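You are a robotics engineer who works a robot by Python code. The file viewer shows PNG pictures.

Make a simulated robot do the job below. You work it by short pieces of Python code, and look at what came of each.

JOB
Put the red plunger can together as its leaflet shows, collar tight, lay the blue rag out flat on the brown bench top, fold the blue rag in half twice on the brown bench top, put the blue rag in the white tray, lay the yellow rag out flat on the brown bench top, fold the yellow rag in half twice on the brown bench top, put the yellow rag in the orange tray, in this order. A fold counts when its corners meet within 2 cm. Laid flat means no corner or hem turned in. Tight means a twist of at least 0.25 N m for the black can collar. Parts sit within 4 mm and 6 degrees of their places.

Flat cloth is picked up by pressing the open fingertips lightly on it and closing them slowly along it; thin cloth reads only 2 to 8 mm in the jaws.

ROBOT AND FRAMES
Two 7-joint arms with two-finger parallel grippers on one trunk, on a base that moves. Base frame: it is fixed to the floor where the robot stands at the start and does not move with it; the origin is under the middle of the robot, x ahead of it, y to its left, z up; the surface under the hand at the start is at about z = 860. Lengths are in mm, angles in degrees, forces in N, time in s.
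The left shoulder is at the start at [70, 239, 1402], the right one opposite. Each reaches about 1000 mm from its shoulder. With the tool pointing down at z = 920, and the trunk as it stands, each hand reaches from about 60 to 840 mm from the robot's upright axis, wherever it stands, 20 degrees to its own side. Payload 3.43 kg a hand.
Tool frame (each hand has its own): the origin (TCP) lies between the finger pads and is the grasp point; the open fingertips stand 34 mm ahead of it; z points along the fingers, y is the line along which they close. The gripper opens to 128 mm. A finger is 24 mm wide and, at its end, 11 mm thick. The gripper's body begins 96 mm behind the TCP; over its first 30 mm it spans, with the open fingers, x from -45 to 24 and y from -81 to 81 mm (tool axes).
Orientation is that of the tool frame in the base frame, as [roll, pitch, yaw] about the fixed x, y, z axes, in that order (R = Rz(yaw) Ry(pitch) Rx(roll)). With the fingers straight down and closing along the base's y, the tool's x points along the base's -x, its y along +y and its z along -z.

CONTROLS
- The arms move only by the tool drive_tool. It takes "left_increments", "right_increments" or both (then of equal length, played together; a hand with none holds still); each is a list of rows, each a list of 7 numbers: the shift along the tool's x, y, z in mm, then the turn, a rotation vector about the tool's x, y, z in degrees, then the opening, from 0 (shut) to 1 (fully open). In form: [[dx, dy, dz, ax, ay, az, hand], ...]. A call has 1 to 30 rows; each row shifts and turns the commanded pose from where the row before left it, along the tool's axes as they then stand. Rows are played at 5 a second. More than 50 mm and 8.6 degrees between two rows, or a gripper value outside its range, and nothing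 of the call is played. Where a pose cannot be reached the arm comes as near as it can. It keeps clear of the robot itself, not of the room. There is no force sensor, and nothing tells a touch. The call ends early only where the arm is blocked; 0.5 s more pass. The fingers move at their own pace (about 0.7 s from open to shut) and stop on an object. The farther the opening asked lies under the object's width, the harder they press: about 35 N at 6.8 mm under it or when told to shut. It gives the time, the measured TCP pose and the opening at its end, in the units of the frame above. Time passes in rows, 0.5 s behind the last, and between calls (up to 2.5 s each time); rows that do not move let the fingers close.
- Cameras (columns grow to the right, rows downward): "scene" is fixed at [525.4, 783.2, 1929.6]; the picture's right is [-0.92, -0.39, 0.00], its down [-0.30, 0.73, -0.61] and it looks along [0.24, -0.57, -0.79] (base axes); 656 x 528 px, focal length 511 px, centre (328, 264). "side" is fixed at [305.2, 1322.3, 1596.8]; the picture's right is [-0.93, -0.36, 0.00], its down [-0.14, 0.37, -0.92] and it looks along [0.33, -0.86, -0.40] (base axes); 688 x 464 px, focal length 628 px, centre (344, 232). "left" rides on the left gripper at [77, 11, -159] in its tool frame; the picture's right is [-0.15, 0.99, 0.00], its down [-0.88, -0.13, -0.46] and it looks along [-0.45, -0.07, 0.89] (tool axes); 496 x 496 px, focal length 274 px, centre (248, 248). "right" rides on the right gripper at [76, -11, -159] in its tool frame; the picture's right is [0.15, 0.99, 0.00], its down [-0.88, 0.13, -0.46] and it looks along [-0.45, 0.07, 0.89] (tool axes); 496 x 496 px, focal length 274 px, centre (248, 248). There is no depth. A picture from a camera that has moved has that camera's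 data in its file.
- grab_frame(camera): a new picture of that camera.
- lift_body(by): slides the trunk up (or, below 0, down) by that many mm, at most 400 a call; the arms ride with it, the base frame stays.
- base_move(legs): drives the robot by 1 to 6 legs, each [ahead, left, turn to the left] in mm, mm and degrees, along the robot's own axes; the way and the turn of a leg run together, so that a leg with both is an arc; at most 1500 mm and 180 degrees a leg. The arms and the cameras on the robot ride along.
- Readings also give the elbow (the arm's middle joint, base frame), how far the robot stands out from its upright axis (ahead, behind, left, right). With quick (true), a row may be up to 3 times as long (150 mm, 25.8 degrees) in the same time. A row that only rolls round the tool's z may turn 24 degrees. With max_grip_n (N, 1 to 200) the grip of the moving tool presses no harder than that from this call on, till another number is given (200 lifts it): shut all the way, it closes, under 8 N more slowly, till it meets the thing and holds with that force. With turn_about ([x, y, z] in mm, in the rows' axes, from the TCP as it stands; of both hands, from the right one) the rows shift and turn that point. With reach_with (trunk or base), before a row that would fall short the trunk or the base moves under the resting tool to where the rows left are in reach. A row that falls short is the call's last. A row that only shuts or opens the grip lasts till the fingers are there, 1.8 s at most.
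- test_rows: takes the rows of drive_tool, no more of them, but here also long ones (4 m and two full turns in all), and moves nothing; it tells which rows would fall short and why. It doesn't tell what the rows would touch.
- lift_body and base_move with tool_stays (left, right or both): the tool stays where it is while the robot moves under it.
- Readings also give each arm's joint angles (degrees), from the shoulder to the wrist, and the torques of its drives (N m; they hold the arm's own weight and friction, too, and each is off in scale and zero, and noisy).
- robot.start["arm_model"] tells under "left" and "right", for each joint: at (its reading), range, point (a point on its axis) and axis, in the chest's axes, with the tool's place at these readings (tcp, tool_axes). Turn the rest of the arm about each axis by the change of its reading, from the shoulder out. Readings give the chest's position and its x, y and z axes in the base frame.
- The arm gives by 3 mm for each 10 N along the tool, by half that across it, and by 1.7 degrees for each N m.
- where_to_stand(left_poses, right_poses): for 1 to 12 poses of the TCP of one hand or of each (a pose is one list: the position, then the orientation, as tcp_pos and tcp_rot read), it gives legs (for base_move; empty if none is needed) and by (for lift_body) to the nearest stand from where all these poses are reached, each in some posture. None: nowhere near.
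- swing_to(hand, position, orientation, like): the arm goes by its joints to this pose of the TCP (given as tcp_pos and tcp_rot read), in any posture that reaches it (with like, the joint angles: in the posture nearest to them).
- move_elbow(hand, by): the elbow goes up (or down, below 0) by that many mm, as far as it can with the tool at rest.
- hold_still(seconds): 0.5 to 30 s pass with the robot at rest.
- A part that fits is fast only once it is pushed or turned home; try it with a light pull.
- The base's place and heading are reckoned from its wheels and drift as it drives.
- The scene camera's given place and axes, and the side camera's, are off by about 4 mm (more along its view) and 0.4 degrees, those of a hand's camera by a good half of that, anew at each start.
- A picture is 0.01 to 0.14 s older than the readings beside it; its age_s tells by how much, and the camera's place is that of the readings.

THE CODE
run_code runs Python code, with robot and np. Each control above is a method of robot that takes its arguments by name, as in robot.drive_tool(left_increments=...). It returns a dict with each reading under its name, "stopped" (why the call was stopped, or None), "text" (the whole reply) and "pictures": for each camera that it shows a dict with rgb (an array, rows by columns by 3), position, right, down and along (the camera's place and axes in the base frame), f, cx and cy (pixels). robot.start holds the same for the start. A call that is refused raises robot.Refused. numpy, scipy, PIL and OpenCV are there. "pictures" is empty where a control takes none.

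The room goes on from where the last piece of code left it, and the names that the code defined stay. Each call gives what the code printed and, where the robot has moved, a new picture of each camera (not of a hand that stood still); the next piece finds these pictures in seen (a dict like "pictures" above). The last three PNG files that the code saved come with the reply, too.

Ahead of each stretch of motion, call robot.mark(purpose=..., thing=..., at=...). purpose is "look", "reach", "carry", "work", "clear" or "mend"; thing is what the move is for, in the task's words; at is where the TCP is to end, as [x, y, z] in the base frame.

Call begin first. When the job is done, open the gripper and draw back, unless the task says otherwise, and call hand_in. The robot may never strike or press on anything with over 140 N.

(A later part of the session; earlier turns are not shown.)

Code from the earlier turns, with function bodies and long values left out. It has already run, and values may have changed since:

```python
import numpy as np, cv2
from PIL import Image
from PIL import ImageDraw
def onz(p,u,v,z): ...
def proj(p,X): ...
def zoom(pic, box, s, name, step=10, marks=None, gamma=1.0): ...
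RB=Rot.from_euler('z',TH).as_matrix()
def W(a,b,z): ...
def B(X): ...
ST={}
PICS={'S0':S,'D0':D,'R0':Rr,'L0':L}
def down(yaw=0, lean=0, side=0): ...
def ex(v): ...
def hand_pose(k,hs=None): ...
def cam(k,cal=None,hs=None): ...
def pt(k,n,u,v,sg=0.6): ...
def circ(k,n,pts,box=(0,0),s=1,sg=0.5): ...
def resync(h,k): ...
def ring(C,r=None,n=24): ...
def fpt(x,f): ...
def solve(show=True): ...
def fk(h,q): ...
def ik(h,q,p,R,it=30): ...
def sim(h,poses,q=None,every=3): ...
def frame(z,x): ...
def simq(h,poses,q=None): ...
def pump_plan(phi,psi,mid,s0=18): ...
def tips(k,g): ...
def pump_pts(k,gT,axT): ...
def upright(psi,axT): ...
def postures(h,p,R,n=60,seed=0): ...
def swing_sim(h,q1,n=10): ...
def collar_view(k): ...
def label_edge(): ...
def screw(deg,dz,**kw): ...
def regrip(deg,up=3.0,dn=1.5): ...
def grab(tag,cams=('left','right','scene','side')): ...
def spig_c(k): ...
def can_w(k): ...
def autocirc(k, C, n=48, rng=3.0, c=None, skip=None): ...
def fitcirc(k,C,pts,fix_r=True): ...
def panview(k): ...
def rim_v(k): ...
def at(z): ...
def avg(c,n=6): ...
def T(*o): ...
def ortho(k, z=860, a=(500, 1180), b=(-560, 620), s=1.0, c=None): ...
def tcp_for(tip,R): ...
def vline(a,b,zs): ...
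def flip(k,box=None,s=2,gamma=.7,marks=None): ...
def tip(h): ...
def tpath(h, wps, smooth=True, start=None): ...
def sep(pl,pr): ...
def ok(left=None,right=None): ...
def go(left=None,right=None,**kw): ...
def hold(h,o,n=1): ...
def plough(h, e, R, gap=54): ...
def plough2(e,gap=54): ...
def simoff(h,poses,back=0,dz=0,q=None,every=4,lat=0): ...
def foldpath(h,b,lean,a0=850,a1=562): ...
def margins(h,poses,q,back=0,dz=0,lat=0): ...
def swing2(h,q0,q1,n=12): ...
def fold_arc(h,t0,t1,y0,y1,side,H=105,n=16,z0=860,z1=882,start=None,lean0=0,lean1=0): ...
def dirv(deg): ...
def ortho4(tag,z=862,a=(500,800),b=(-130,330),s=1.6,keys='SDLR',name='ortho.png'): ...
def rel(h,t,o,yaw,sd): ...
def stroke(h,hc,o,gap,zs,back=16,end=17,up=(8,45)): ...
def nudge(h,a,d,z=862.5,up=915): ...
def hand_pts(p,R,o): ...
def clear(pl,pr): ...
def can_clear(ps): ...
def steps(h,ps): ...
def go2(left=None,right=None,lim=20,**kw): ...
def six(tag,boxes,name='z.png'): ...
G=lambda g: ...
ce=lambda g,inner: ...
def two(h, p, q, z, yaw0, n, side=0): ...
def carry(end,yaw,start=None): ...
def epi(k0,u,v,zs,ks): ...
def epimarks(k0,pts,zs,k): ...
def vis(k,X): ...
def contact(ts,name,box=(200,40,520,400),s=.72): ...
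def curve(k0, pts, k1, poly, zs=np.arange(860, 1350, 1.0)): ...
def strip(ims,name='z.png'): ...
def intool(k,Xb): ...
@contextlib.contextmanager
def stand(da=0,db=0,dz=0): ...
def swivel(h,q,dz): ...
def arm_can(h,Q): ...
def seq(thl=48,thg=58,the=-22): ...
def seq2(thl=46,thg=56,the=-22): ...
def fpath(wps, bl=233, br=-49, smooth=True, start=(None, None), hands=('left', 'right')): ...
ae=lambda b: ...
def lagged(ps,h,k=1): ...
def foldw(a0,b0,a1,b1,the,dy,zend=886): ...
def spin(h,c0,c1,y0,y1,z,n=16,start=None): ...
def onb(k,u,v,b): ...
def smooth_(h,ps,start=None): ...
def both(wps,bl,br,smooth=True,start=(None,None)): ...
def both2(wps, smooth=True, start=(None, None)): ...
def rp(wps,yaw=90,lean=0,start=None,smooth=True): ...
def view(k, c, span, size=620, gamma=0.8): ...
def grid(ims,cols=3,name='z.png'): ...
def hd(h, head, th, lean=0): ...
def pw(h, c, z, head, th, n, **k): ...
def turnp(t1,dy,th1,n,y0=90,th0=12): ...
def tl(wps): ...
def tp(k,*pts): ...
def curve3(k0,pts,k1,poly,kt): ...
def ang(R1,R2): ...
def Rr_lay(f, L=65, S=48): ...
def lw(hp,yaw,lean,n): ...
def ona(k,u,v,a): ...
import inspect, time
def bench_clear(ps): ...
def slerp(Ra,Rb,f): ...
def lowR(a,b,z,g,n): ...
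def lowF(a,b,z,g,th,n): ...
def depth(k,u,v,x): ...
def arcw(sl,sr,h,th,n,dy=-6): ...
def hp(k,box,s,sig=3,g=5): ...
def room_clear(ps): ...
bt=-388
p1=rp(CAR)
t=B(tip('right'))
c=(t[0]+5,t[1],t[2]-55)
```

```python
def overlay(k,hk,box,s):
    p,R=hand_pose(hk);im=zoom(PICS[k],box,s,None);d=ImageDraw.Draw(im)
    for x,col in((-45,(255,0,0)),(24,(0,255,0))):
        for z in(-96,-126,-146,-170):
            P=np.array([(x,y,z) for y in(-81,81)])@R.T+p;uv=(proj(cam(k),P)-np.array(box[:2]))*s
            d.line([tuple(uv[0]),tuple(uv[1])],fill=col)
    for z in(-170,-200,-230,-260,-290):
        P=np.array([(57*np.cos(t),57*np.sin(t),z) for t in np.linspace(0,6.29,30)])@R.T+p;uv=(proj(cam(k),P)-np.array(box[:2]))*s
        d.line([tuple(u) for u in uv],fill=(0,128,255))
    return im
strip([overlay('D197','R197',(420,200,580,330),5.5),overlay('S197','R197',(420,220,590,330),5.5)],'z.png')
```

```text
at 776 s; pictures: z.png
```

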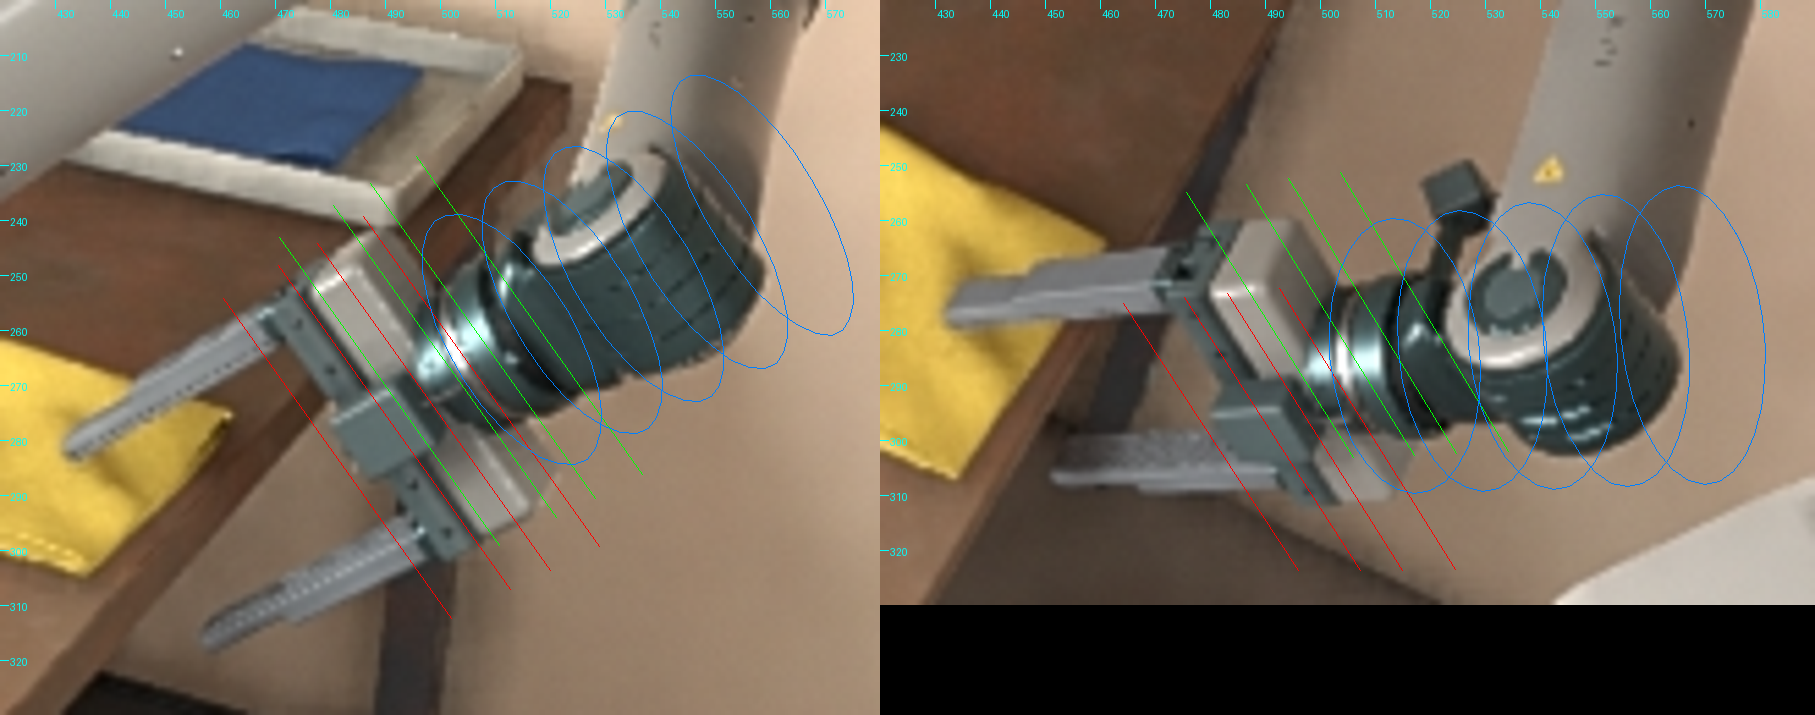

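```python
def hand_pts2(p,R,o):
    P=[];g=o*64
    for z in np.linspace(-96,34,27):
        for x in(-12,12):
            for y in(g,g+16,-g,-g-16): P.append((x,y,z))
    for z in np.linspace(-148,-96,27):
        for x in np.linspace(-45,26,6):
            for y in np.linspace(-71,71,5): P.append((x,y,z))
    for z in np.linspace(-310,-148,28):
        rr=42 if z>-195 else 62
        for t in np.linspace(0,6.28,25): P.append((rr*np.cos(t),rr*np.sin(t),z))
    for z in(-195,-175,-150):
        for x in np.linspace(30,108,5):
            for y in np.linspace(-32,32,5): P.append((x,y,z))
    return np.array(P)@R.T+p
def room2(ps):
    sh=[];wl=[]
    for q in ps:
        P=hand_pts2(*q)@RB
        da=np.maximum(958+.016*(P[:,1]+543)-P[:,0],0);dz=np.maximum(1176-P[:,2],0)
        d2=np.sqrt(np.maximum(965-P[:,0],0)**2+np.maximum(P[:,1]+490,0)**2+np.maximum(1150-P[:,2],0)**2).min()
        sh.append(int(min(np.hypot(da,dz).min(),d2)));wl.append(int(P[:,1].min()+544))
    return sh,min(wl)
bt=-395
IN=[(840,-240,1044,30,6),(925,-375,1038,31,5),(950,bt,1022,31,3),(959,bt,1011,31,2)]
SW=[(948,bt,1002,31,2),(926,bt,992,32,2),(903,bt,974,34,2),(882,bt,946,37,2),(862,bt,915,41,2),(846,bt,892,44,2),(838,bt,881,46,2)]
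p2=rp(IN);p3=rp(SW,start=p2[-1]);p4=rp([(806,bt,897,42,3),(804,bt,915,38,2)],start=p3[-1])
print(room2(p2+p3))
for el in (0,-60,-100,-140):
    q=ST['right_joint angles']
    if el: q=swivel('right',q,el)
    Q,e,m=simq('right',p2+p3+p4,q);eb=np.array([B(fk('right',x)[2][3]) for x in Q])
    print(el,'e',round(e,1),m,'elb bmin',eb[:,1].min().round(),eb[:,1].argmin(),'in',eb[:len(p2),1].min().round(),'far',Q[len(p2)-1].round(),'end',Q[len(p2+p3)].round(),eb[len(p2+p3)].round())
print(ok(None,p2+p3))
```

```text
([233, 214, 194, 174, 155, 135, 117, 100, 83, 66, 49, 37, 28, 20, 16, 15, 14, 18, 25, 35, 48, 63, 80, 99, 119, 140, 162, 182, 199, 211, 220, 224], 40)
0 e 0.3 [96. 72. 75. 19. 87. 35. 79.] elb bmin -428.0 37 in -410.0 far [ 61.  49. -67.  49.  77. -47. -93.] end [ 31.  60. -61.  70.  48. -15. -61.] [ 357. -405. 1257.]
-60 e 0.2 [85. 69. 93. 19. 99. 27. 76.] elb bmin -415.0 37 in -396.0 far [ 54.  46. -48.  49.  65. -54. -96.] end [ 22.  56. -42.  70.  54. -21. -78.] [ 337. -391. 1223.]
-100 e 0.3 [ 80.  66. 105.  19. 106.  22.  74.] elb bmin -398.0 37 in -377.0 far [ 51.  43. -36.  49.  58. -58. -98.] end [ 16.  51. -29.  70.  54. -27. -88.] [ 325. -373. 1194.]
-140 e 0.3 [ 76.  61. 115.  19. 110.  17.  70.] elb bmin -372.0 37 in -351.0 far [  48.   40.  -25.   49.   50.  -62. -102.] end [ 13.  45. -15.  70.  53. -33. -97.] [ 318. -348. 1162.]
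True
at 776 s; pictures: scene, side
```

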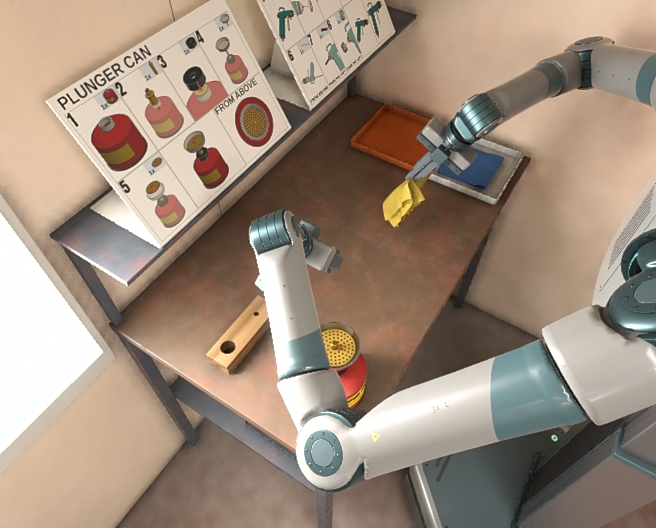

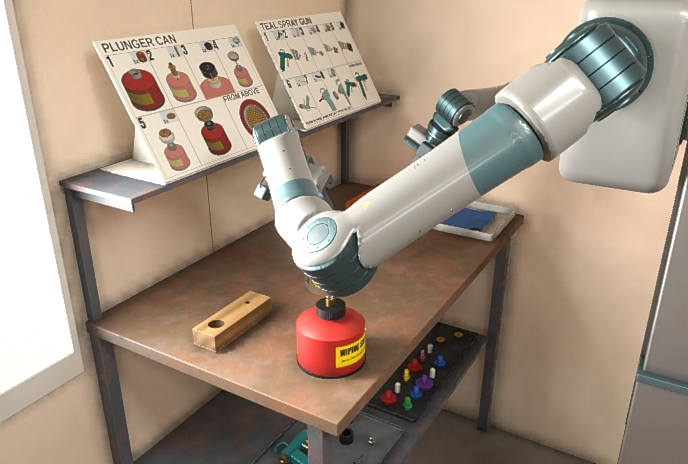

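```python
r=go2(None,p2)
grab(201)
t=B(tip('right'));print(t)
six(201,[('S',(340,50,450,180)),('L',(240,230,340,320)),('R',(130,60,380,320))])
```

```text
clear 320 can 105 [(np.float64(36.0), np.float64(0.3))]
t 780.8 stopped None
  left [791.0, 180.7, 1107.1] bench [ 750.3  308.8 1107.1] [-179.9, 34.5, 81.0] gap 50.0 q [44.8, 34.7, -44.2, 100.4, 79.2, -83.3, -41.9] elb [ 496.  654. 1217.]
  right [864.7, -543.8, 1040.1] bench [ 942.6 -393.6 1040.1] [-149.1, -0.3, -99.0] gap 3.4 q [61.3, 49.1, -67.3, 50.3, 76.4, -47.5, -92.3] elb [ 490. -354. 1320.]
  err right [ 1.1  1.4 -0. ] [-0.3  0.1  0.5] tq [26.88, 11.97, 7.33, 2.11, -0.09, 0.88, -0.01]
[ 959. -395. 1011.]
at 781 s; pictures: scene, right, side, z.png
```

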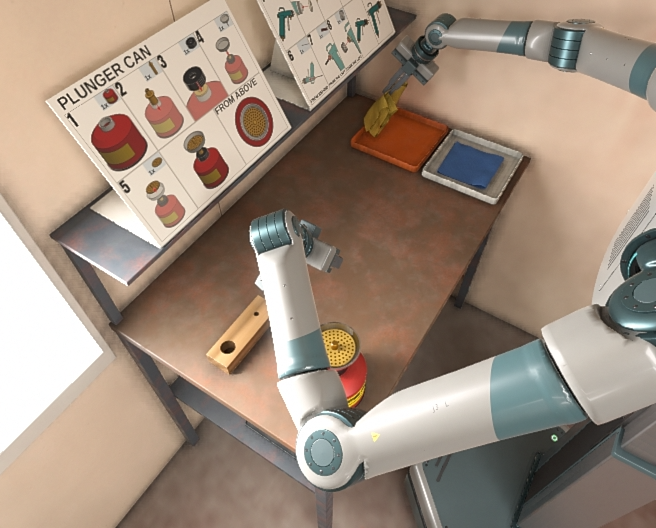

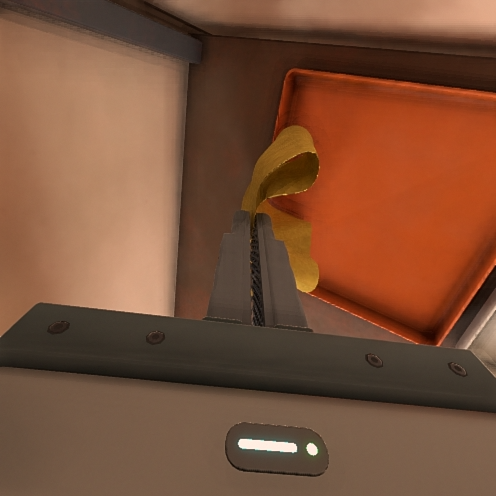

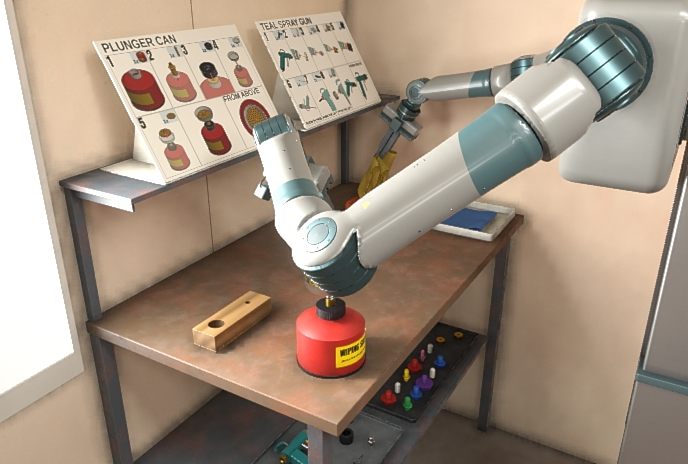

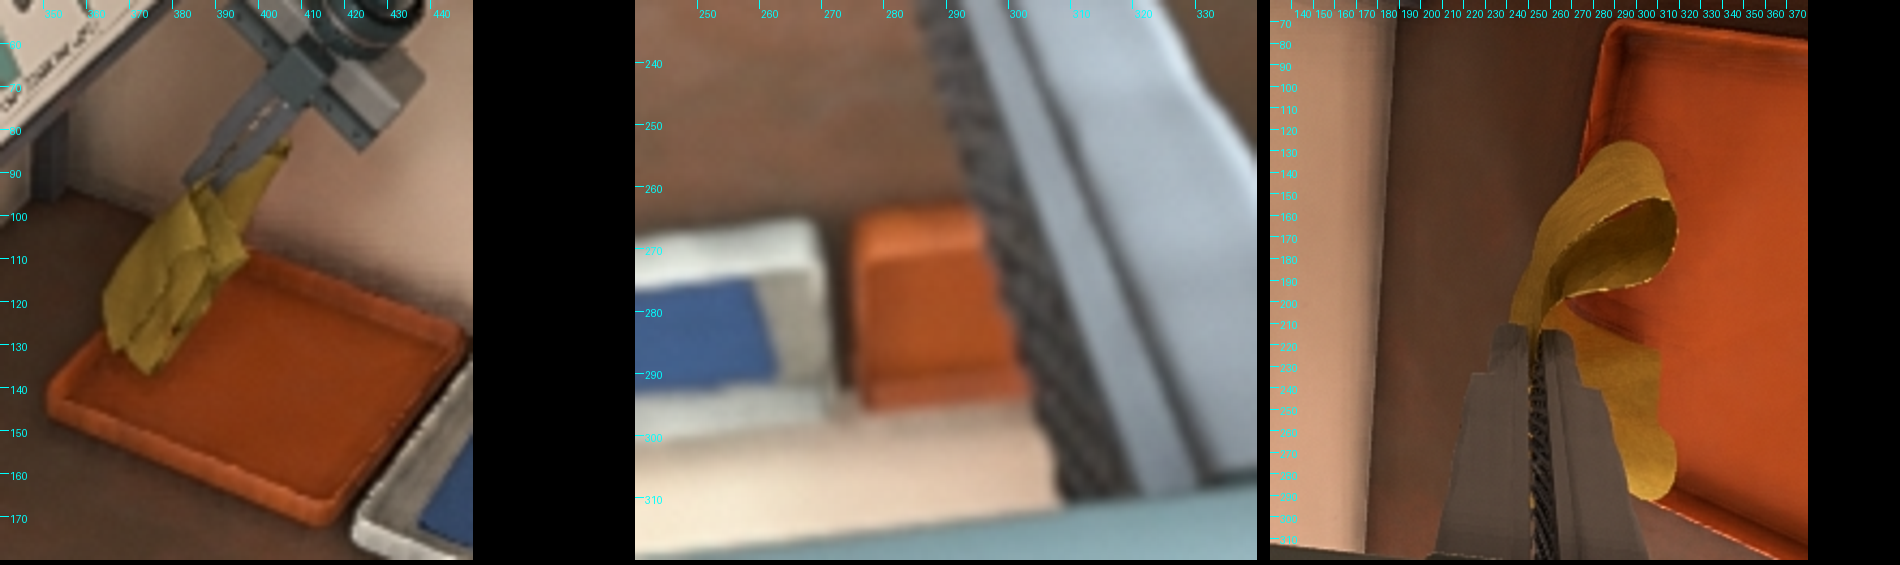

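```python
SW1=[(949,bt,1002,31,2),(928,bt,991,31,2),(905,bt,973,32,3)]
p3=rp(SW1)
r=go2(None,p3)
grab(202)
six(202,[('S',(340,70,450,180)),('D',(340,130,430,220)),('R',(130,60,380,320))])
```

```text
clear 621 can 105 [(np.float64(11.9), np.float64(0.3))]
t 783.0 stopped None
  left [791.0, 180.6, 1107.1] bench [ 750.3  308.7 1107.1] [-179.9, 34.5, 81.0] gap 50.0 q [44.9, 34.7, -44.2, 100.3, 79.2, -83.3, -42.0] elb [ 496.  654. 1217.]
  right [811.6, -536.0, 1001.5] bench [ 888.9 -394.7 1001.5] [-148.4, 0.1, -99.0] gap 3.4 q [53.6, 55.9, -67.3, 62.6, 73.0, -42.1, -84.3] elb [ 437. -387. 1309.]
  err right [ 2.   0.3 -0.3] [0.1 0.4 0.5] tq [22.99, 16.22, 8.63, 1.64, -0.08, 0.99, -0.06]
at 783 s; pictures: scene, right, side, z.png
```

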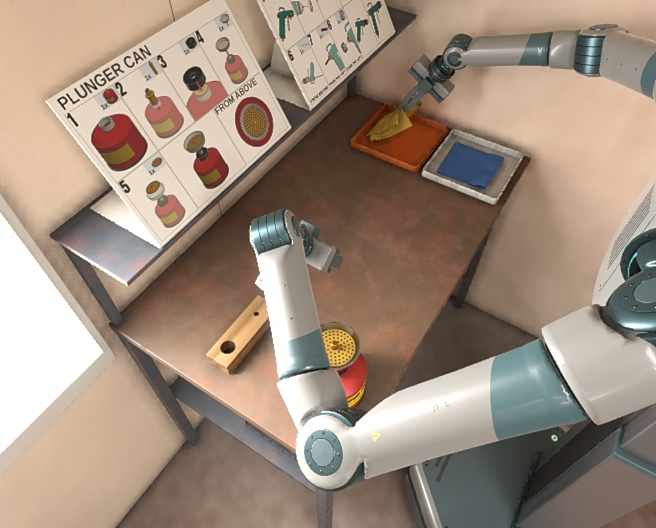

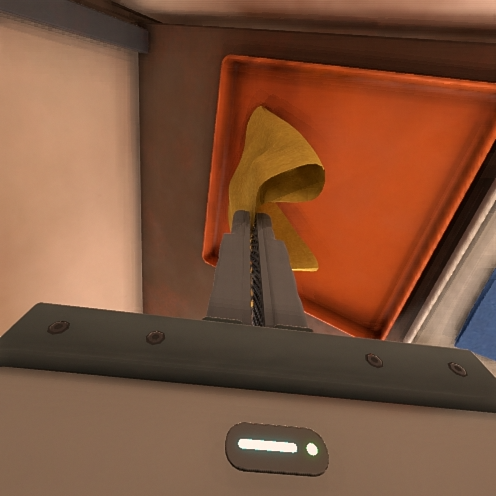

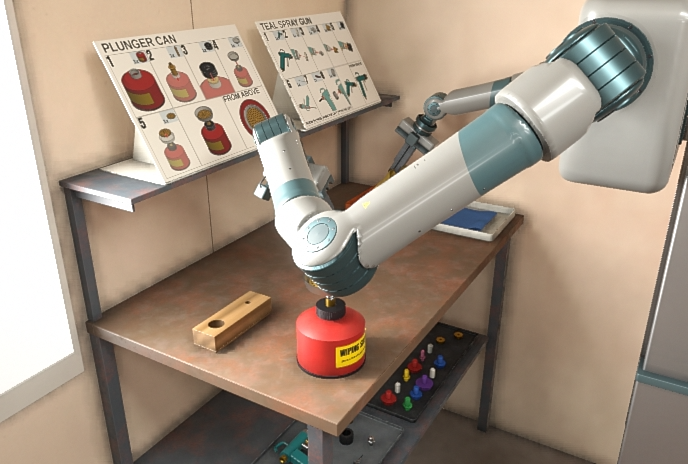

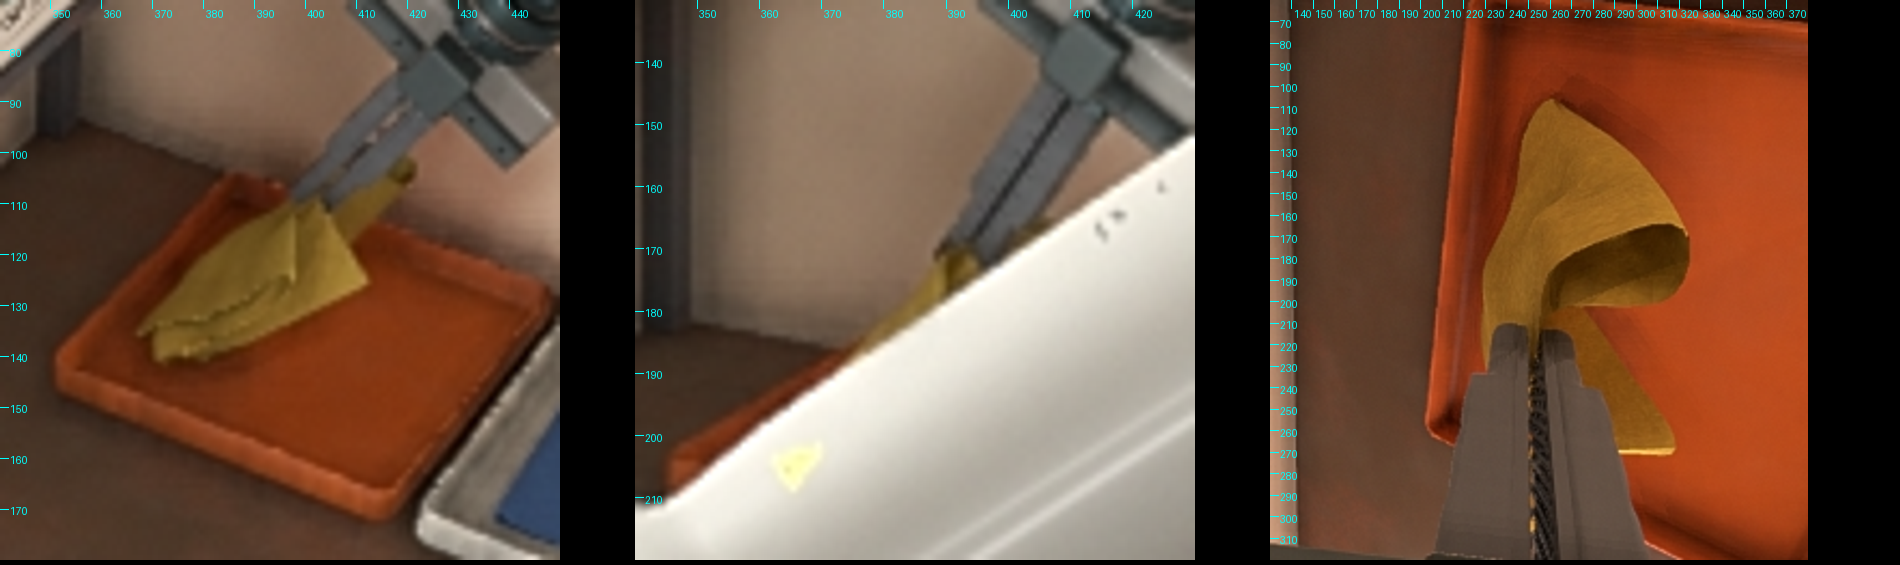

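```python
print('tip',B(tip('right')))
print('low crease',T(('S202',412.5,126),('R202',318,269)))
print('tube top',T(('S202',421,103),('R202',323,168)))
for z in (865,875):
    print(z,'S',[B(onz(cam('S202'),u,v,z)).round().tolist() for u,v in[(371,141),(366.5,136),(380,141),(378,121)]],'R',[B(onz(cam('R202'),u,v,z)).round().tolist() for u,v in[(262,106),(248,122),(229,190)]])
for b in(-330,-345,-360): print('top crease',b,onb('S202',397.5,125,b))
grid([view('S202',(915,-390,915),230,size=900,gamma=.6),view('R202',(915,-390,915),230,size=900,gamma=.6)],2,'z.png')
```

```text
tip [ 905. -395.  973.]
low crease (array([ 853.8, -370.4,  948.2]), [0.8, 0.8])
tube top (array([ 865.5, -448.9,  977.9]), [1.2, 1.2])
865 S [[972.0, -335.0, 865.0], [997.0, -349.0, 865.0], [947.0, -350.0, 865.0], [1002.0, -438.0, 865.0]] R [[974.0, -476.0, 865.0], [987.0, -459.0, 865.0], [1001.0, -380.0, 865.0]]
875 S [[966.0, -323.0, 875.0], [991.0, -338.0, 875.0], [942.0, -338.0, 875.0], [996.0, -426.0, 875.0]] R [[968.0, -476.0, 875.0], [981.0, -460.0, 875.0], [994.0, -384.0, 875.0]]
top crease -330 [ 885.7 -330.   964.8]
top crease -345 [ 891.9 -345.   952.7]
top crease -360 [ 898.1 -360.   940.5]
at 783 s; pictures: z.png
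```

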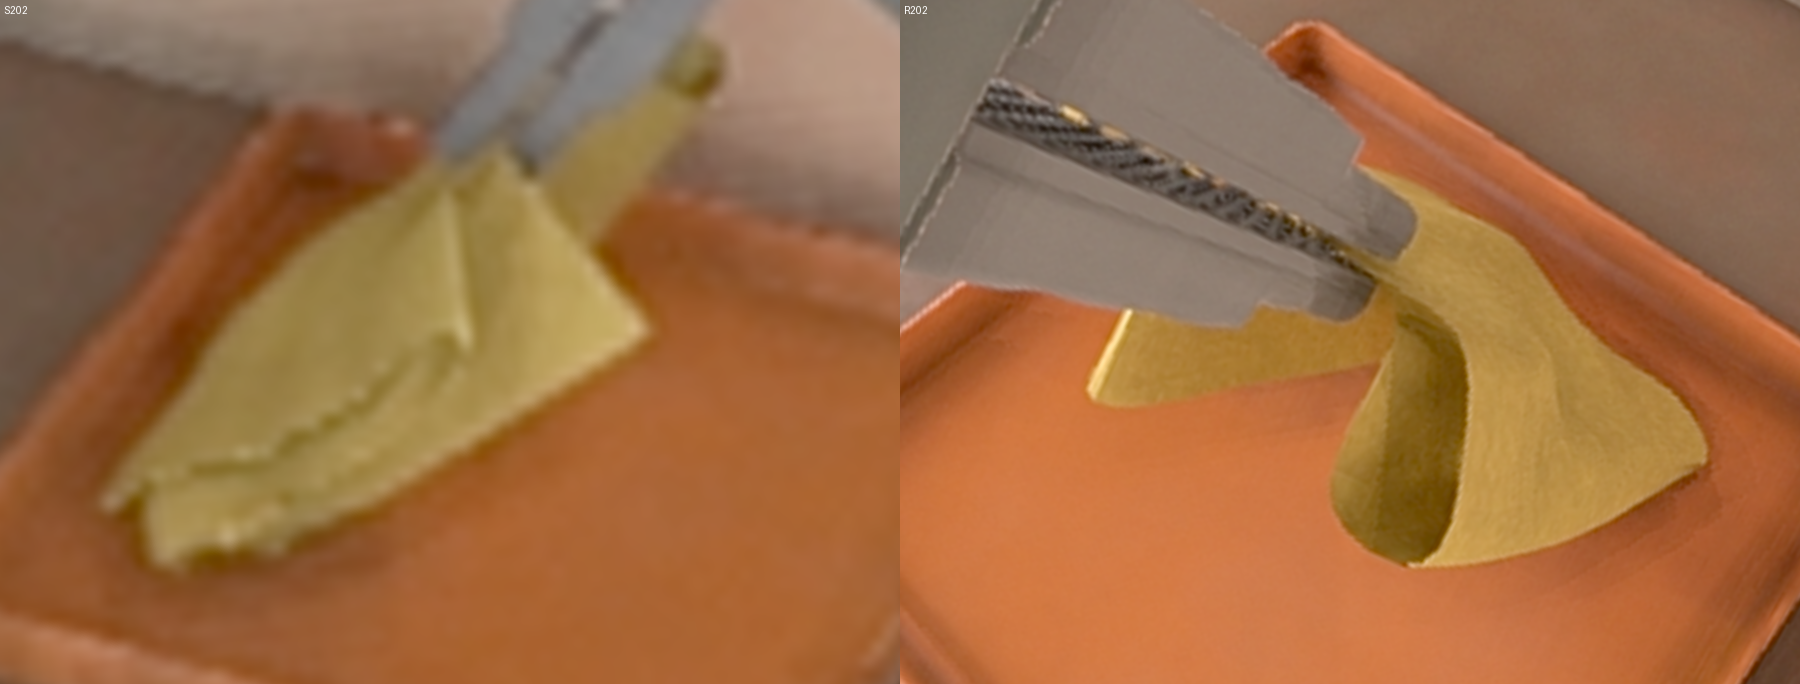

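```python
p=rp([(900,bt,995,26,2),(875,bt,1018,12,3),(858,bt,1026,0,3)])
print(room2(p))
Q,e,m=simq('right',p);eb=np.array([B(fk('right',x)[2][3]) for x in Q]);print(round(e,1),m,eb[:,1].min(),Q[-1].round())
assert min(room2(p)[0])>12 and e<1
robot.mark(purpose='mend',thing='yellow rag: lift clear so its side does not tuck under',at=[float(x) for x in p[-1][0]])
r=go2(None,p)
grab(203)
six(203,[('S',(360,60,470,190)),('D',(350,120,440,210)),('R',(130,60,380,320))])
```

```text
([77, 67, 58, 52, 47, 42, 38, 33, 30], 40)
0.1 [100.  67.  74.  38.  85.  34.  76.] -388.4 [ 70.  44. -73.  40.  79. -81. -96.]
clear 622 can 105 [(np.float64(11.9), np.float64(4.7))]
t 785.5 stopped None
  left [791.2, 180.9, 1107.0] bench [ 750.5  309.  1107. ] [-179.9, 34.5, 81.0] gap 50.0 q [44.9, 34.8, -44.2, 100.5, 79.2, -83.4, -41.8] elb [ 496.  654. 1217.]
  right [783.2, -530.6, 1059.9] bench [ 860.  -394.1 1059.9] [-180.0, -0.1, -99.3] gap 3.4 q [70.5, 45.2, -73.4, 41.6, 79.0, -81.1, -95.3] elb [ 525. -334. 1357.]
  err right [ 2.   0.9 -0.1] [-0.1 -0.   0.2] tq [28.54, 8.45, 5.62, 1.38, -0.13, 0.05, -0.03]
at 786 s; pictures: scene, right, side, z.png
```

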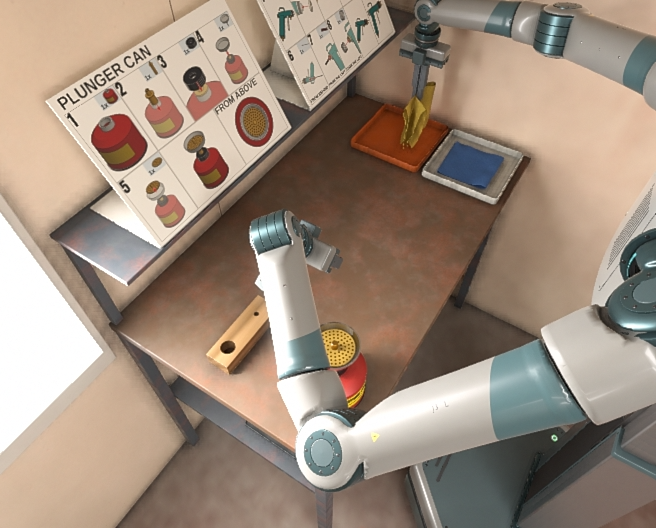

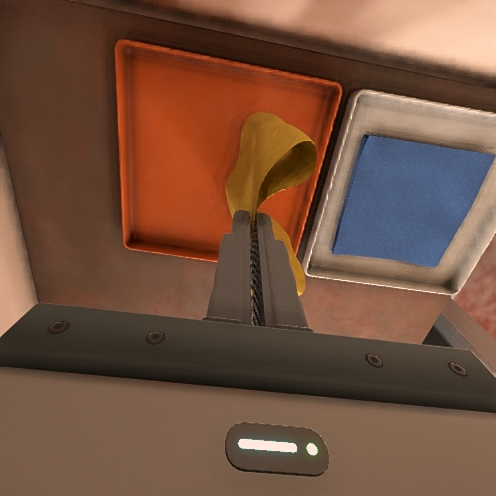

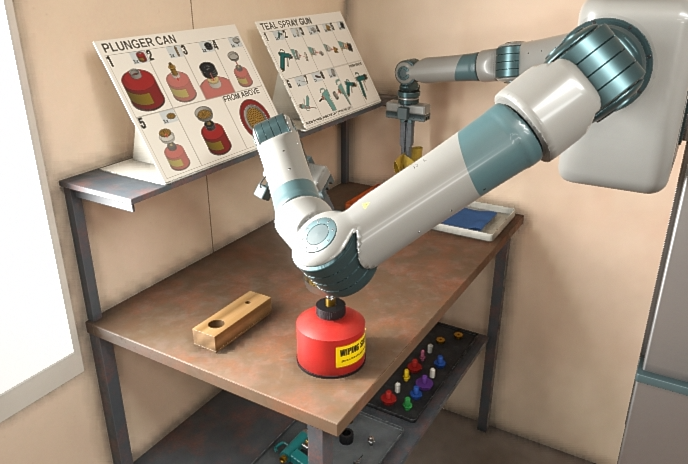

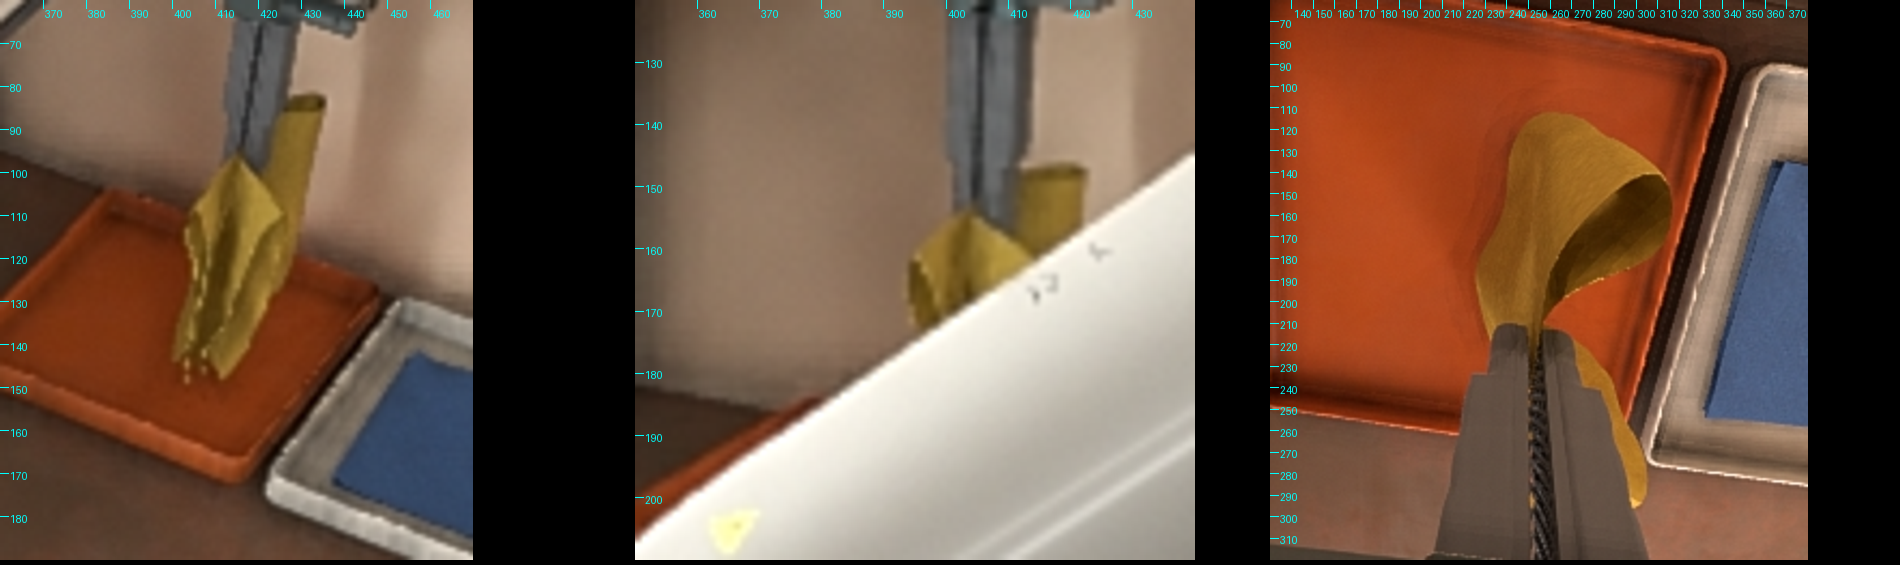

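```python
print('tip',B(tip('right')))
print('low crease',T(('S203',426,112),('R203',304,295)),T(('S203',426,112),('D203',415,161.5)))
print('top crease',T(('S203',403,110),('D203',394,162)))
print('tube top',T(('S203',435,84),('R203',308,141)))
for b in(-320,-335): print(b,[onb('S203',u,v,b).round().tolist() for u,v in[(400.5,145),(403.5,148.5),(408,147),(412,148)]])
for z in(890,900): print(z,[B(onz(cam('R203'),u,v,z)).round().tolist() for u,v in[(262,112),(243,125),(240,150),(226,188),(233,215)]])
grid([view('S203',(860,-390,970),230,size=900,gamma=.6),view('L203',(860,-390,970),230,size=900,gamma=.6)],2,'z.png')
for th in(8,10,12,14,16):
    for z in(1010,990,970):
        a=850
        while room2([(W(a+1,bt,z)-34*down(90,0,th)[:,2],down(90,0,th),0)])[0][0]>=12 and a<1000:a+=1
        print((th,z,a),end=' ')
    print()
```

```text
tip [ 858. -395. 1026.]
low crease (array([ 808.2, -343.3, 1032.3]), [0.5, 0.5]) (array([ 802.7, -327.7, 1044.1]), [0.7, 0.7])
top crease (array([ 865.5, -311.6, 1037. ]), [1.4, 1.4])
tube top (array([ 837.4, -461.1, 1047.6]), [0.2, 0.2])
-320 [[863.0, -320.0, 906.0], [852.0, -320.0, 897.0], [838.0, -320.0, 909.0], [825.0, -320.0, 911.0]]
-335 [[869.0, -335.0, 893.0], [858.0, -335.0, 884.0], [844.0, -335.0, 896.0], [830.0, -335.0, 898.0]]
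890 [[859.0, -471.0, 890.0], [877.0, -456.0, 890.0], [877.0, -430.0, 890.0], [888.0, -384.0, 890.0], [875.0, -351.0, 890.0]]
900 [[860.0, -471.0, 900.0], [877.0, -456.0, 900.0], [877.0, -431.0, 900.0], [887.0, -387.0, 900.0], [875.0, -355.0, 900.0]]
(8, 1010, 899) (8, 990, 902) (8, 970, 918) 
(10, 1010, 904) (10, 990, 908) (10, 970, 927) 
(12, 1010, 910) (12, 990, 914) (12, 970, 935) 
(14, 1010, 915) (14, 990, 920) (14, 970, 943) 
(16, 1010, 921) (16, 990, 926) (16, 970, 938)
at 786 s; pictures: z.png
```

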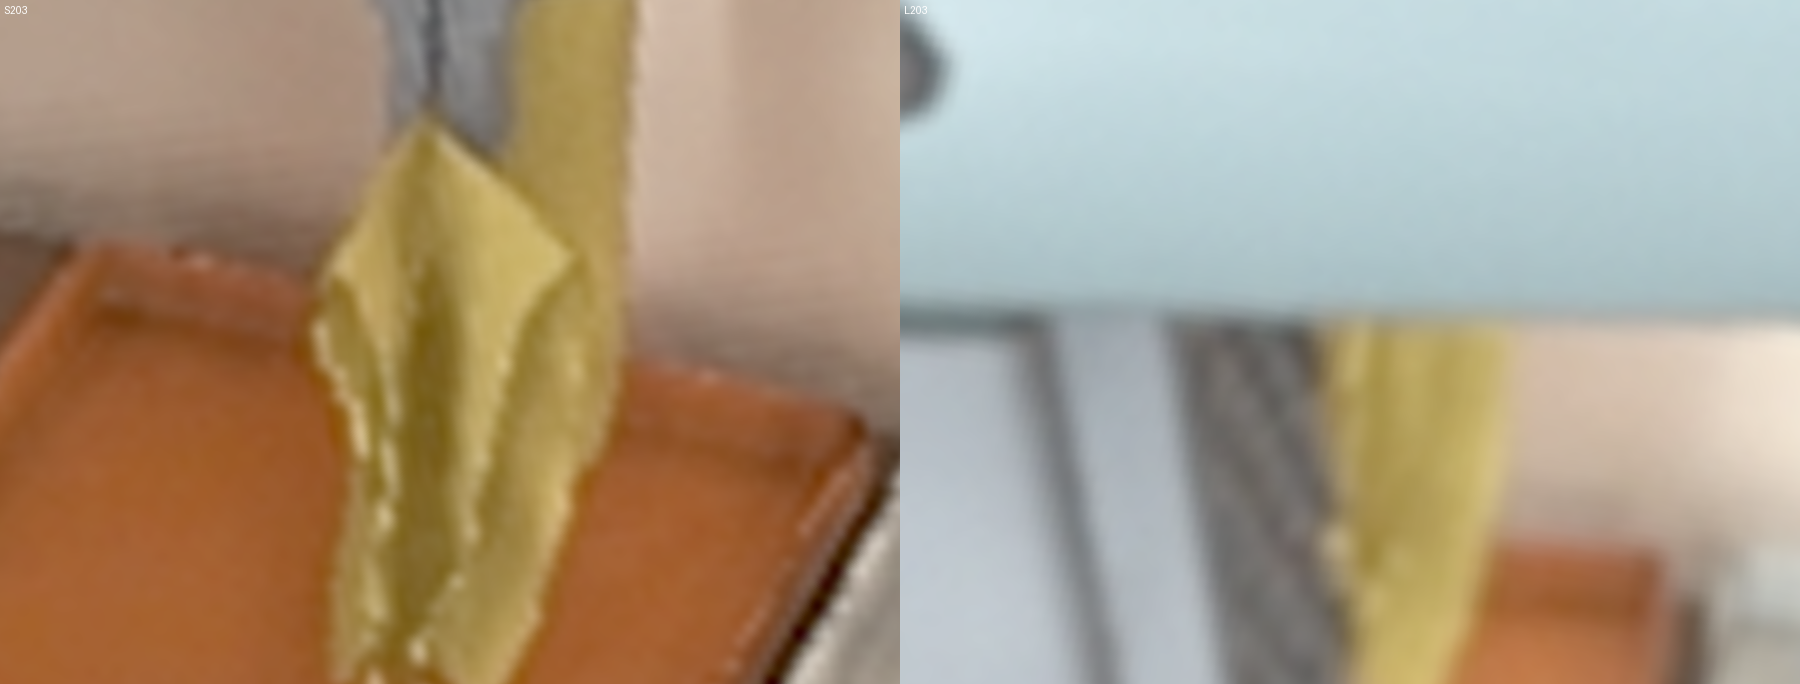

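```python
print(ST['stands out'], ST['robot x, y, heading'], ST['trunk travel left (down, up)'])
def interp_path(wps,T):
    # wps: (a,b,z,theta,seconds); first row is the start
    w=np.array(wps,float);t=np.concatenate([[0],np.cumsum(w[1:,4])])
    P=np.stack([np.interp(T,t,w[:,i]) for i in range(4)],-1)
    k=max(1,int(.2/(T[1]-T[0])));Pp=np.concatenate([P[:1].repeat(k,0),P,P[-1:].repeat(k,0)]);c=np.cumsum(np.concatenate([np.zeros((1,4)),Pp]),0)
    return ((c[k:]-c[:-k])/k)[k//2:k//2+len(T)]
def cloth(paths,ell=25.,Gs=1200.,mu=.45,bias=0.,tube=12.,dt=4e-4,snap=.25,rel=None,floor=864.,tray=True,tw=1.):
    nb=len(paths);h=19.5;N=9;g=9810.
    ell=np.broadcast_to(ell,nb)[:,None,None,None];Gs=np.broadcast_to(Gs,nb)[:,None,None,None];mu=np.broadcast_to(mu,nb)[:,None,None];bias=np.broadcast_to(bias,nb)
    Tt=max(sum(w[4] for w in p[1:]) for p in paths)+.3;T=np.arange(0,Tt,dt);PP=np.stack([interp_path(p,T) for p in paths])
    m=np.ones((N,N));m[[0,-1]]*=.5;m[:,[0,-1]]*=.5;m=np.maximum(m,.4)[None,:,:,None]
    s=(np.arange(N)*h-26)[:,None];l=((np.arange(N)-4)*h)[None,:]
    def pose(P,s,l):
        th=np.radians(P[:,3])[:,None,None];return np.stack([P[:,0,None,None]+s*np.sin(th)+0*l,P[:,1,None,None]+l+0*s+0*th,P[:,2,None,None]-s*np.cos(th)+0*l],-1)
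    X=pose(PP[:,0],s,l);X[...,0]-=.15*np.abs(l);V=np.zeros_like(X)
    ks=2.2e6;kb=ell**3*g/h**4;kd=Gs*g/h**2
    wv=np.ones(N);wv[0]=tube;wv[-1]=.5;wv=wv[None,None,:,None];wu=np.ones(N);wu[[0,-1]]=.5;wu=wu[None,:,None,None]
    out=[];ns=int(snap/dt)
    for it in range(len(T)):
        F=np.zeros_like(X);F[...,2]-=g*m[...,0]
        for sa,sb,L0,k in((np.s_[:,1:,:],np.s_[:,:-1,:],h,ks),(np.s_[:,:,1:],np.s_[:,:,:-1],h,ks),(np.s_[:,1:,1:],np.s_[:,:-1,:-1],h*2**.5,kd),(np.s_[:,1:,:-1],np.s_[:,:-1,1:],h*2**.5,kd)):
            d=X[sa]-X[sb];n=np.sqrt((d*d).sum(-1,keepdims=True));f=k*(1-L0/n)*d;F[sa]-=f;F[sb]+=f
        c=kb*wv*(X[:,2:]-2*X[:,1:-1]+X[:,:-2]);F[:,2:]-=c;F[:,:-2]-=c;F[:,1:-1]+=2*c
        c=X[:,:,2:]-2*X[:,:,1:-1]+X[:,:,:-2]
        nn=np.cross(X[:,1,3:6].mean(1)-X[:,0,3:6].mean(1),[0,1.,0]);nn/=np.linalg.norm(nn,axis=1,keepdims=True)
        c[:,:3,3]+=(bias*h)[:,None,None]*nn[:,None,:]
        c=kb*wu*c;F[:,:,2:]-=c;F[:,:,:-2]-=c;F[:,:,1:-1]+=2*c
        c=2*tw*kb*(X[:,1:,1:]-X[:,1:,:-1]-X[:,:-1,1:]+X[:,:-1,:-1]);F[:,1:,1:]-=c;F[:,:-1,:-1]-=c;F[:,1:,:-1]+=c;F[:,:-1,1:]+=c
        V+=dt*F/m;V*=1-dt*14
        d=V[:,1:]-V[:,:-1];V[:,1:]-=.01*d;V[:,:-1]+=.01*d;d=V[:,:,1:]-V[:,:,:-1];V[:,:,1:]-=.01*d;V[:,:,:-1]+=.01*d
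        A=X[...,0];fl=np.full(A.shape,floor)
        if tray: fl=np.where(((A>1011)&(A<1021))|((A>762)&(A<790)),882.,fl)
        pen=np.maximum(fl-(X[...,2]+dt*V[...,2]),0);wall=(pen>3)
        vn=np.where(wall,0,pen/dt);V[...,2]+=vn;vt=np.sqrt((V[...,:2]**2).sum(-1))+1e-9;V[...,:2]*=np.maximum(1-mu*vn/vt,0)[...,None]
        if wall.any():
            cen=np.where(A>900,1016,776);sg=np.sign(A-cen);V[...,0]=np.where(wall,sg*np.maximum(sg*V[...,0],20),V[...,0])
        X+=dt*V
        if rel is None or T[it]<rel:
            Gp=pose(PP[:,it],s[:2],l[:,4:5]);X[:,:2,4:5]=Gp;V[:,:2,4:5]=0
            Gq=pose(PP[:,it],s[:2],l[:,[3,5]]);th=np.radians(PP[:,it,3]);nv=np.stack([np.cos(th),0*th,np.sin(th)],-1)[:,None,None,:]
            e=((X[:,:2][:,:,[3,5]]-Gq)*nv).sum(-1,keepdims=True);ex_=e-np.clip(e,-6,6)
            for jj,j in enumerate((3,5)): X[:,:2,j]-=(ex_*nv)[:,:,jj];V[:,:2,j]-=(ex_*nv)[:,:,jj]/dt*.5
        if it%ns==0 or it==len(T)-1: out.append((T[it],X.copy(),PP[:,it].copy()))
    return out
t0=time.time()
H=[[(860,0,1040,28,0),(860,0,1040,28,1.2),(860,0,1040,0,.6),(860,0,1040,0,1.0)]]*8
o=cloth(H,ell=np.array([20,25,30,25,20,25,30,25.]),Gs=np.array([1200,1200,1200,400,1200,1200,1200,400.]),bias=np.array([0,0,0,0,.4,.4,.4,.4]),snap=.2)
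print(time.time()-t0)
for k in(5,-1):
    t,X,P=o[k];print('t',t,P[0])
    for i in range(8): print(i,'topL',(X[i,0,8]-P[i,:3]).round(),'botL',(X[i,8,8]-P[i,:3]).round(),'ridge',(X[i,8,4]-P[i,:3]).round(),'topR',(X[i,0,0]-P[i,:3]).round(),'botR',(X[i,8,0]-P[i,:3]).round())
print('seen 28: topL (-57,30,-18) botL (4,47,-144) ridge (65,4,-122) topR (-35,-60,9) botR (30,-62,-125); seen 0: topL (-52,57,10) botL (-25,70,-125) ridge (27,10,-130) topR (-21,-66,22) botR (2,-76,-132)')
```

```text
[778.0, 299.0, 552.0, 682.0] [180.6, 163.9, -9.5] [-937.0, 3.0]
11.22209882736206
t 1.0 [ 860.    0. 1040.   28.]
0 topL [-67.  31.  -5.] botL [  -4.   37. -147.] ridge [  56.   -0. -118.] topR [-67. -34.  -4.] botR [  -4.  -37. -147.]
1 topL [-61.  49.   0.] botL [  -2.   51. -144.] ridge [  48.   -0. -121.] topR [-61. -50.   1.] botR [  -2.  -52. -144.]
2 topL [-51.  63.   7.] botL [   2.   65. -140.] ridge [  39.    0. -125.] topR [-50. -64.   7.] botR [   1.  -65. -140.]
3 topL [-60.  49.  -4.] botL [  -1.   51. -148.] ridge [  48.    0. -121.] topR [-59. -51.  -3.] botR [  -1.  -51. -148.]
4 topL [-67.  31.  -5.] botL [  -3.   36. -147.] ridge [  56.   -0. -118.] topR [-67. -34.  -5.] botR [  -4.  -37. -147.]
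5 topL [-62.  49.  -0.] botL [  -2.   51. -144.] ridge [  49.   -0. -121.] topR [-61. -49.   0.] botR [  -2.  -51. -144.]
6 topL [-51.  63.   6.] botL [   2.   64. -140.] ridge [  40.    0. -124.] topR [-51. -63.   7.] botR [   2.  -64. -140.]
7 topL [-60.  49.  -4.] botL [  -1.   50. -148.] ridge [  49.    0. -121.] topR [-59. -50.  -4.] botR [  -1.  -51. -148.]
t 3.0996 [ 860.    0. 1040.    0.]
0 topL [-59.  37.   7.] botL [ -17.   46. -142.] ridge [  41.   -0. -124.] topR [-58. -40.   8.] botR [ -17.  -47. -142.]
1 topL [-45.  61.  14.] botL [ -12.   64. -138.] ridge [  29.   -0. -128.] topR [-44. -62.  15.] botR [ -12.  -65. -138.]
2 topL [-14.  77.  22.] botL [  -2.   76. -134.] ridge [  13.   -0. -130.] topR [-15. -76.  22.] botR [  -3.  -76. -134.]
3 topL [-45.  59.   8.] botL [  -9.   60. -143.] ridge [  35.   -0. -126.] topR [-45. -60.   9.] botR [ -10.  -61. -143.]
4 topL [-59.  37.   8.] botL [ -18.   45. -142.] ridge [  40.   -0. -125.] topR [-58. -40.   8.] botR [ -17.  -46. -142.]
5 topL [-45.  61.  15.] botL [ -13.   64. -138.] ridge [  28.   -0. -128.] topR [-44. -62.  15.] botR [ -13.  -65. -138.]
6 topL [-28.  73.  20.] botL [  -5.   74. -135.] ridge [  18.   -0. -129.] topR [-28. -73.  20.] botR [  -5.  -74. -135.]
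7 topL [-44.  60.   9.] botL [ -10.   60. -143.] ridge [  34.   -0. -126.] topR [-44. -60.   9.] botR [ -10.  -60. -143.]
seen 28: topL (-57,30,-18) botL (4,47,-144) ridge (65,4,-122) topR (-35,-60,9) botR (30,-62,-125); seen 0: topL (-52,57,10) botL (-25,70,-125) ridge (27,10,-130) topR (-21,-66,22) botR (2,-76,-132)
at 786 s; pictures: none, as the robot has not moved
```

```python
def draw(X,P,title=''):
    im=Image.new('RGB',(300,330),(255,255,255));d=ImageDraw.Draw(im)
    sx=lambda a:(1040-a)*1.;
    d.line([sx(1016),170-18,sx(1016),170,sx(786),170,sx(786),170-18],fill=(255,128,0))
    d.rectangle([sx(1008),250-110*.7,sx(792),250+110*.7],outline=(255,128,0))
    for j in range(9):
        col=(255,0,0) if j==8 else (0,0,255) if j==0 else (0,160,0) if j==4 else (190,190,190)
        d.line([(sx(p[0]),170-(p[2]-864)) for p in X[:,j]],fill=col);d.line([(sx(p[0]),250+p[1]*.7) for p in X[:,j]],fill=col)
    for i in(0,8): d.line([(sx(p[0]),250+p[1]*.7) for p in X[i]],fill=(0,0,0));d.line([(sx(p[0]),170-(p[2]-864)) for p in X[i]],fill=(0,0,0))
    d.text((2,2),title,fill=(0,0,0));return im
def report(o,names,ks=None):
    t,X,P=o[-1]
    for i,n in enumerate(names):
        nz=np.cross(X[i,1:,1:]-X[i,:-1,:-1],X[i,:-1,1:]-X[i,1:,:-1]);nz/=np.linalg.norm(nz,axis=-1,keepdims=True);nz=nz[...,2]*np.sign(nz[...,2].sum())
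        print(n,'topL',X[i,0,8].round(),'topR',X[i,0,0].round(),'botL',X[i,8,8].round(),'botR',X[i,8,0].round(),'min nz %.2f'%nz.min(),'zmax',X[i,3:,:,2].max().round())
S0=[(900,0,1035,20,0),(900,0,1035,20,.8)]
A=S0+[(959,0,1011,31,1.),(949,0,1002,31,.4),(928,0,991,31,.4),(905,0,973,32,.6),(905,0,973,32,.4),(882,0,946,37,.4),(862,0,915,41,.4),(846,0,892,44,.4),(838,0,881,46,.4)]
B5=S0+[(959,0,1011,31,1.),(949,0,1002,31,.4),(930,0,990,28,.4),(928,0,968,16,.6),(930,0,945,13,.4),(924,0,922,13,.4),(906,0,902,16,.4),(884,0,887,28,.4),(874,0,880,46,.4)]
C2=S0+[(903,0,1012,10,1.),(885,0,995,8,.4),(850,0,980,6,.4),(850,0,965,6,.4),(890,0,955,10,.4),(928,0,945,13,.6),(922,0,920,13,.4),(904,0,900,16,.4),(874,0,880,46,.4)]
D=S0+[(921,0,1010,16,1.),(922,0,990,16,.4),(926,0,968,15,.4),(930,0,945,13,.6),(930,0,945,13,.4),(924,0,922,13,.4),(906,0,902,16,.4),(884,0,887,28,.4),(874,0,880,46,.4)]
names=[n+str(mu) for n in('A','B5','C2','D') for mu in(.35,.55,.8)]
o=cloth([p for p in(A,B5,C2,D) for _ in range(3)],ell=22.5,Gs=800.,mu=np.array([.35,.55,.8]*4),snap=.4)
report(o,names)
t,X,P=o[9];print(t,P[1],X[1,0,8].round(),X[1,8,8].round(),X[1,8,4].round(),'seen (854,25,948) (972,60) (1000)')
grid([draw(o[k][1][i],o[k][2][i],names[i]+' t=%.1f'%o[k][0]) for i in(1,4,7,10) for k in(6,8,10,11,12,len(o)-1)],6,'z.png')
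```

```text
A0.35 topL [817.  76. 880.] topR [803. -71. 872.] botL [970.  66. 864.] botR [957. -89. 864.] min nz 0.71 zmax 868.0
A0.55 topL [819.  76. 880.] topR [802. -71. 871.] botL [972.  65. 864.] botR [957. -90. 864.] min nz 0.71 zmax 869.0
A0.8 topL [817.  76. 881.] topR [802. -71. 871.] botL [970.  69. 864.] botR [957. -86. 864.] min nz 0.69 zmax 868.0
B50.35 topL [853.  76. 882.] topR [836. -71. 872.] botL [1005.   64.  864.] botR [990. -92. 864.] min nz 0.69 zmax 864.0
B50.55 topL [847.  76. 883.] topR [828. -69. 876.] botL [998.  60. 864.] botR [981. -95. 864.] min nz 0.40 zmax 866.0
B50.8 topL [839.  74. 892.] topR [824. -65. 896.] botL [983.  62. 864.] botR [970. -94. 864.] min nz -0.32 zmax 870.0
C20.35 topL [845.  74. 877.] topR [902. -49. 929.] botL [817.  70. 897.] botR [807. -79. 864.] min nz -1.00 zmax 897.0
C20.55 topL [861.  73. 873.] topR [872. -48. 939.] botL [921.  65. 864.] botR [893. -49. 877.] min nz -1.00 zmax 898.0
C20.8 topL [846.  74. 876.] topR [889. -47. 942.] botL [922.  64. 864.] botR [895. -63. 865.] min nz -1.00 zmax 898.0
D0.35 topL [852.  77. 885.] topR [829. -69. 873.] botL [1003.   60.  864.] botR [982. -94. 864.] min nz 0.51 zmax 865.0
D0.55 topL [831.  69. 894.] topR [824. -43. 919.] botL [971.  58. 864.] botR [911. -64. 864.] min nz -0.89 zmax 896.0
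D0.8 topL [813.  56. 897.] topR [835. -41. 939.] botL [944.  64. 864.] botR [910. -62. 864.] min nz -0.97 zmax 911.0
3.6 [903.56825   0.      971.31925  32.31125] [854.  45. 947.] [952.  52. 864.] [982. -15. 869.] seen (854,25,948) (972,60) (1000)
at 786 s; pictures: z.png
```

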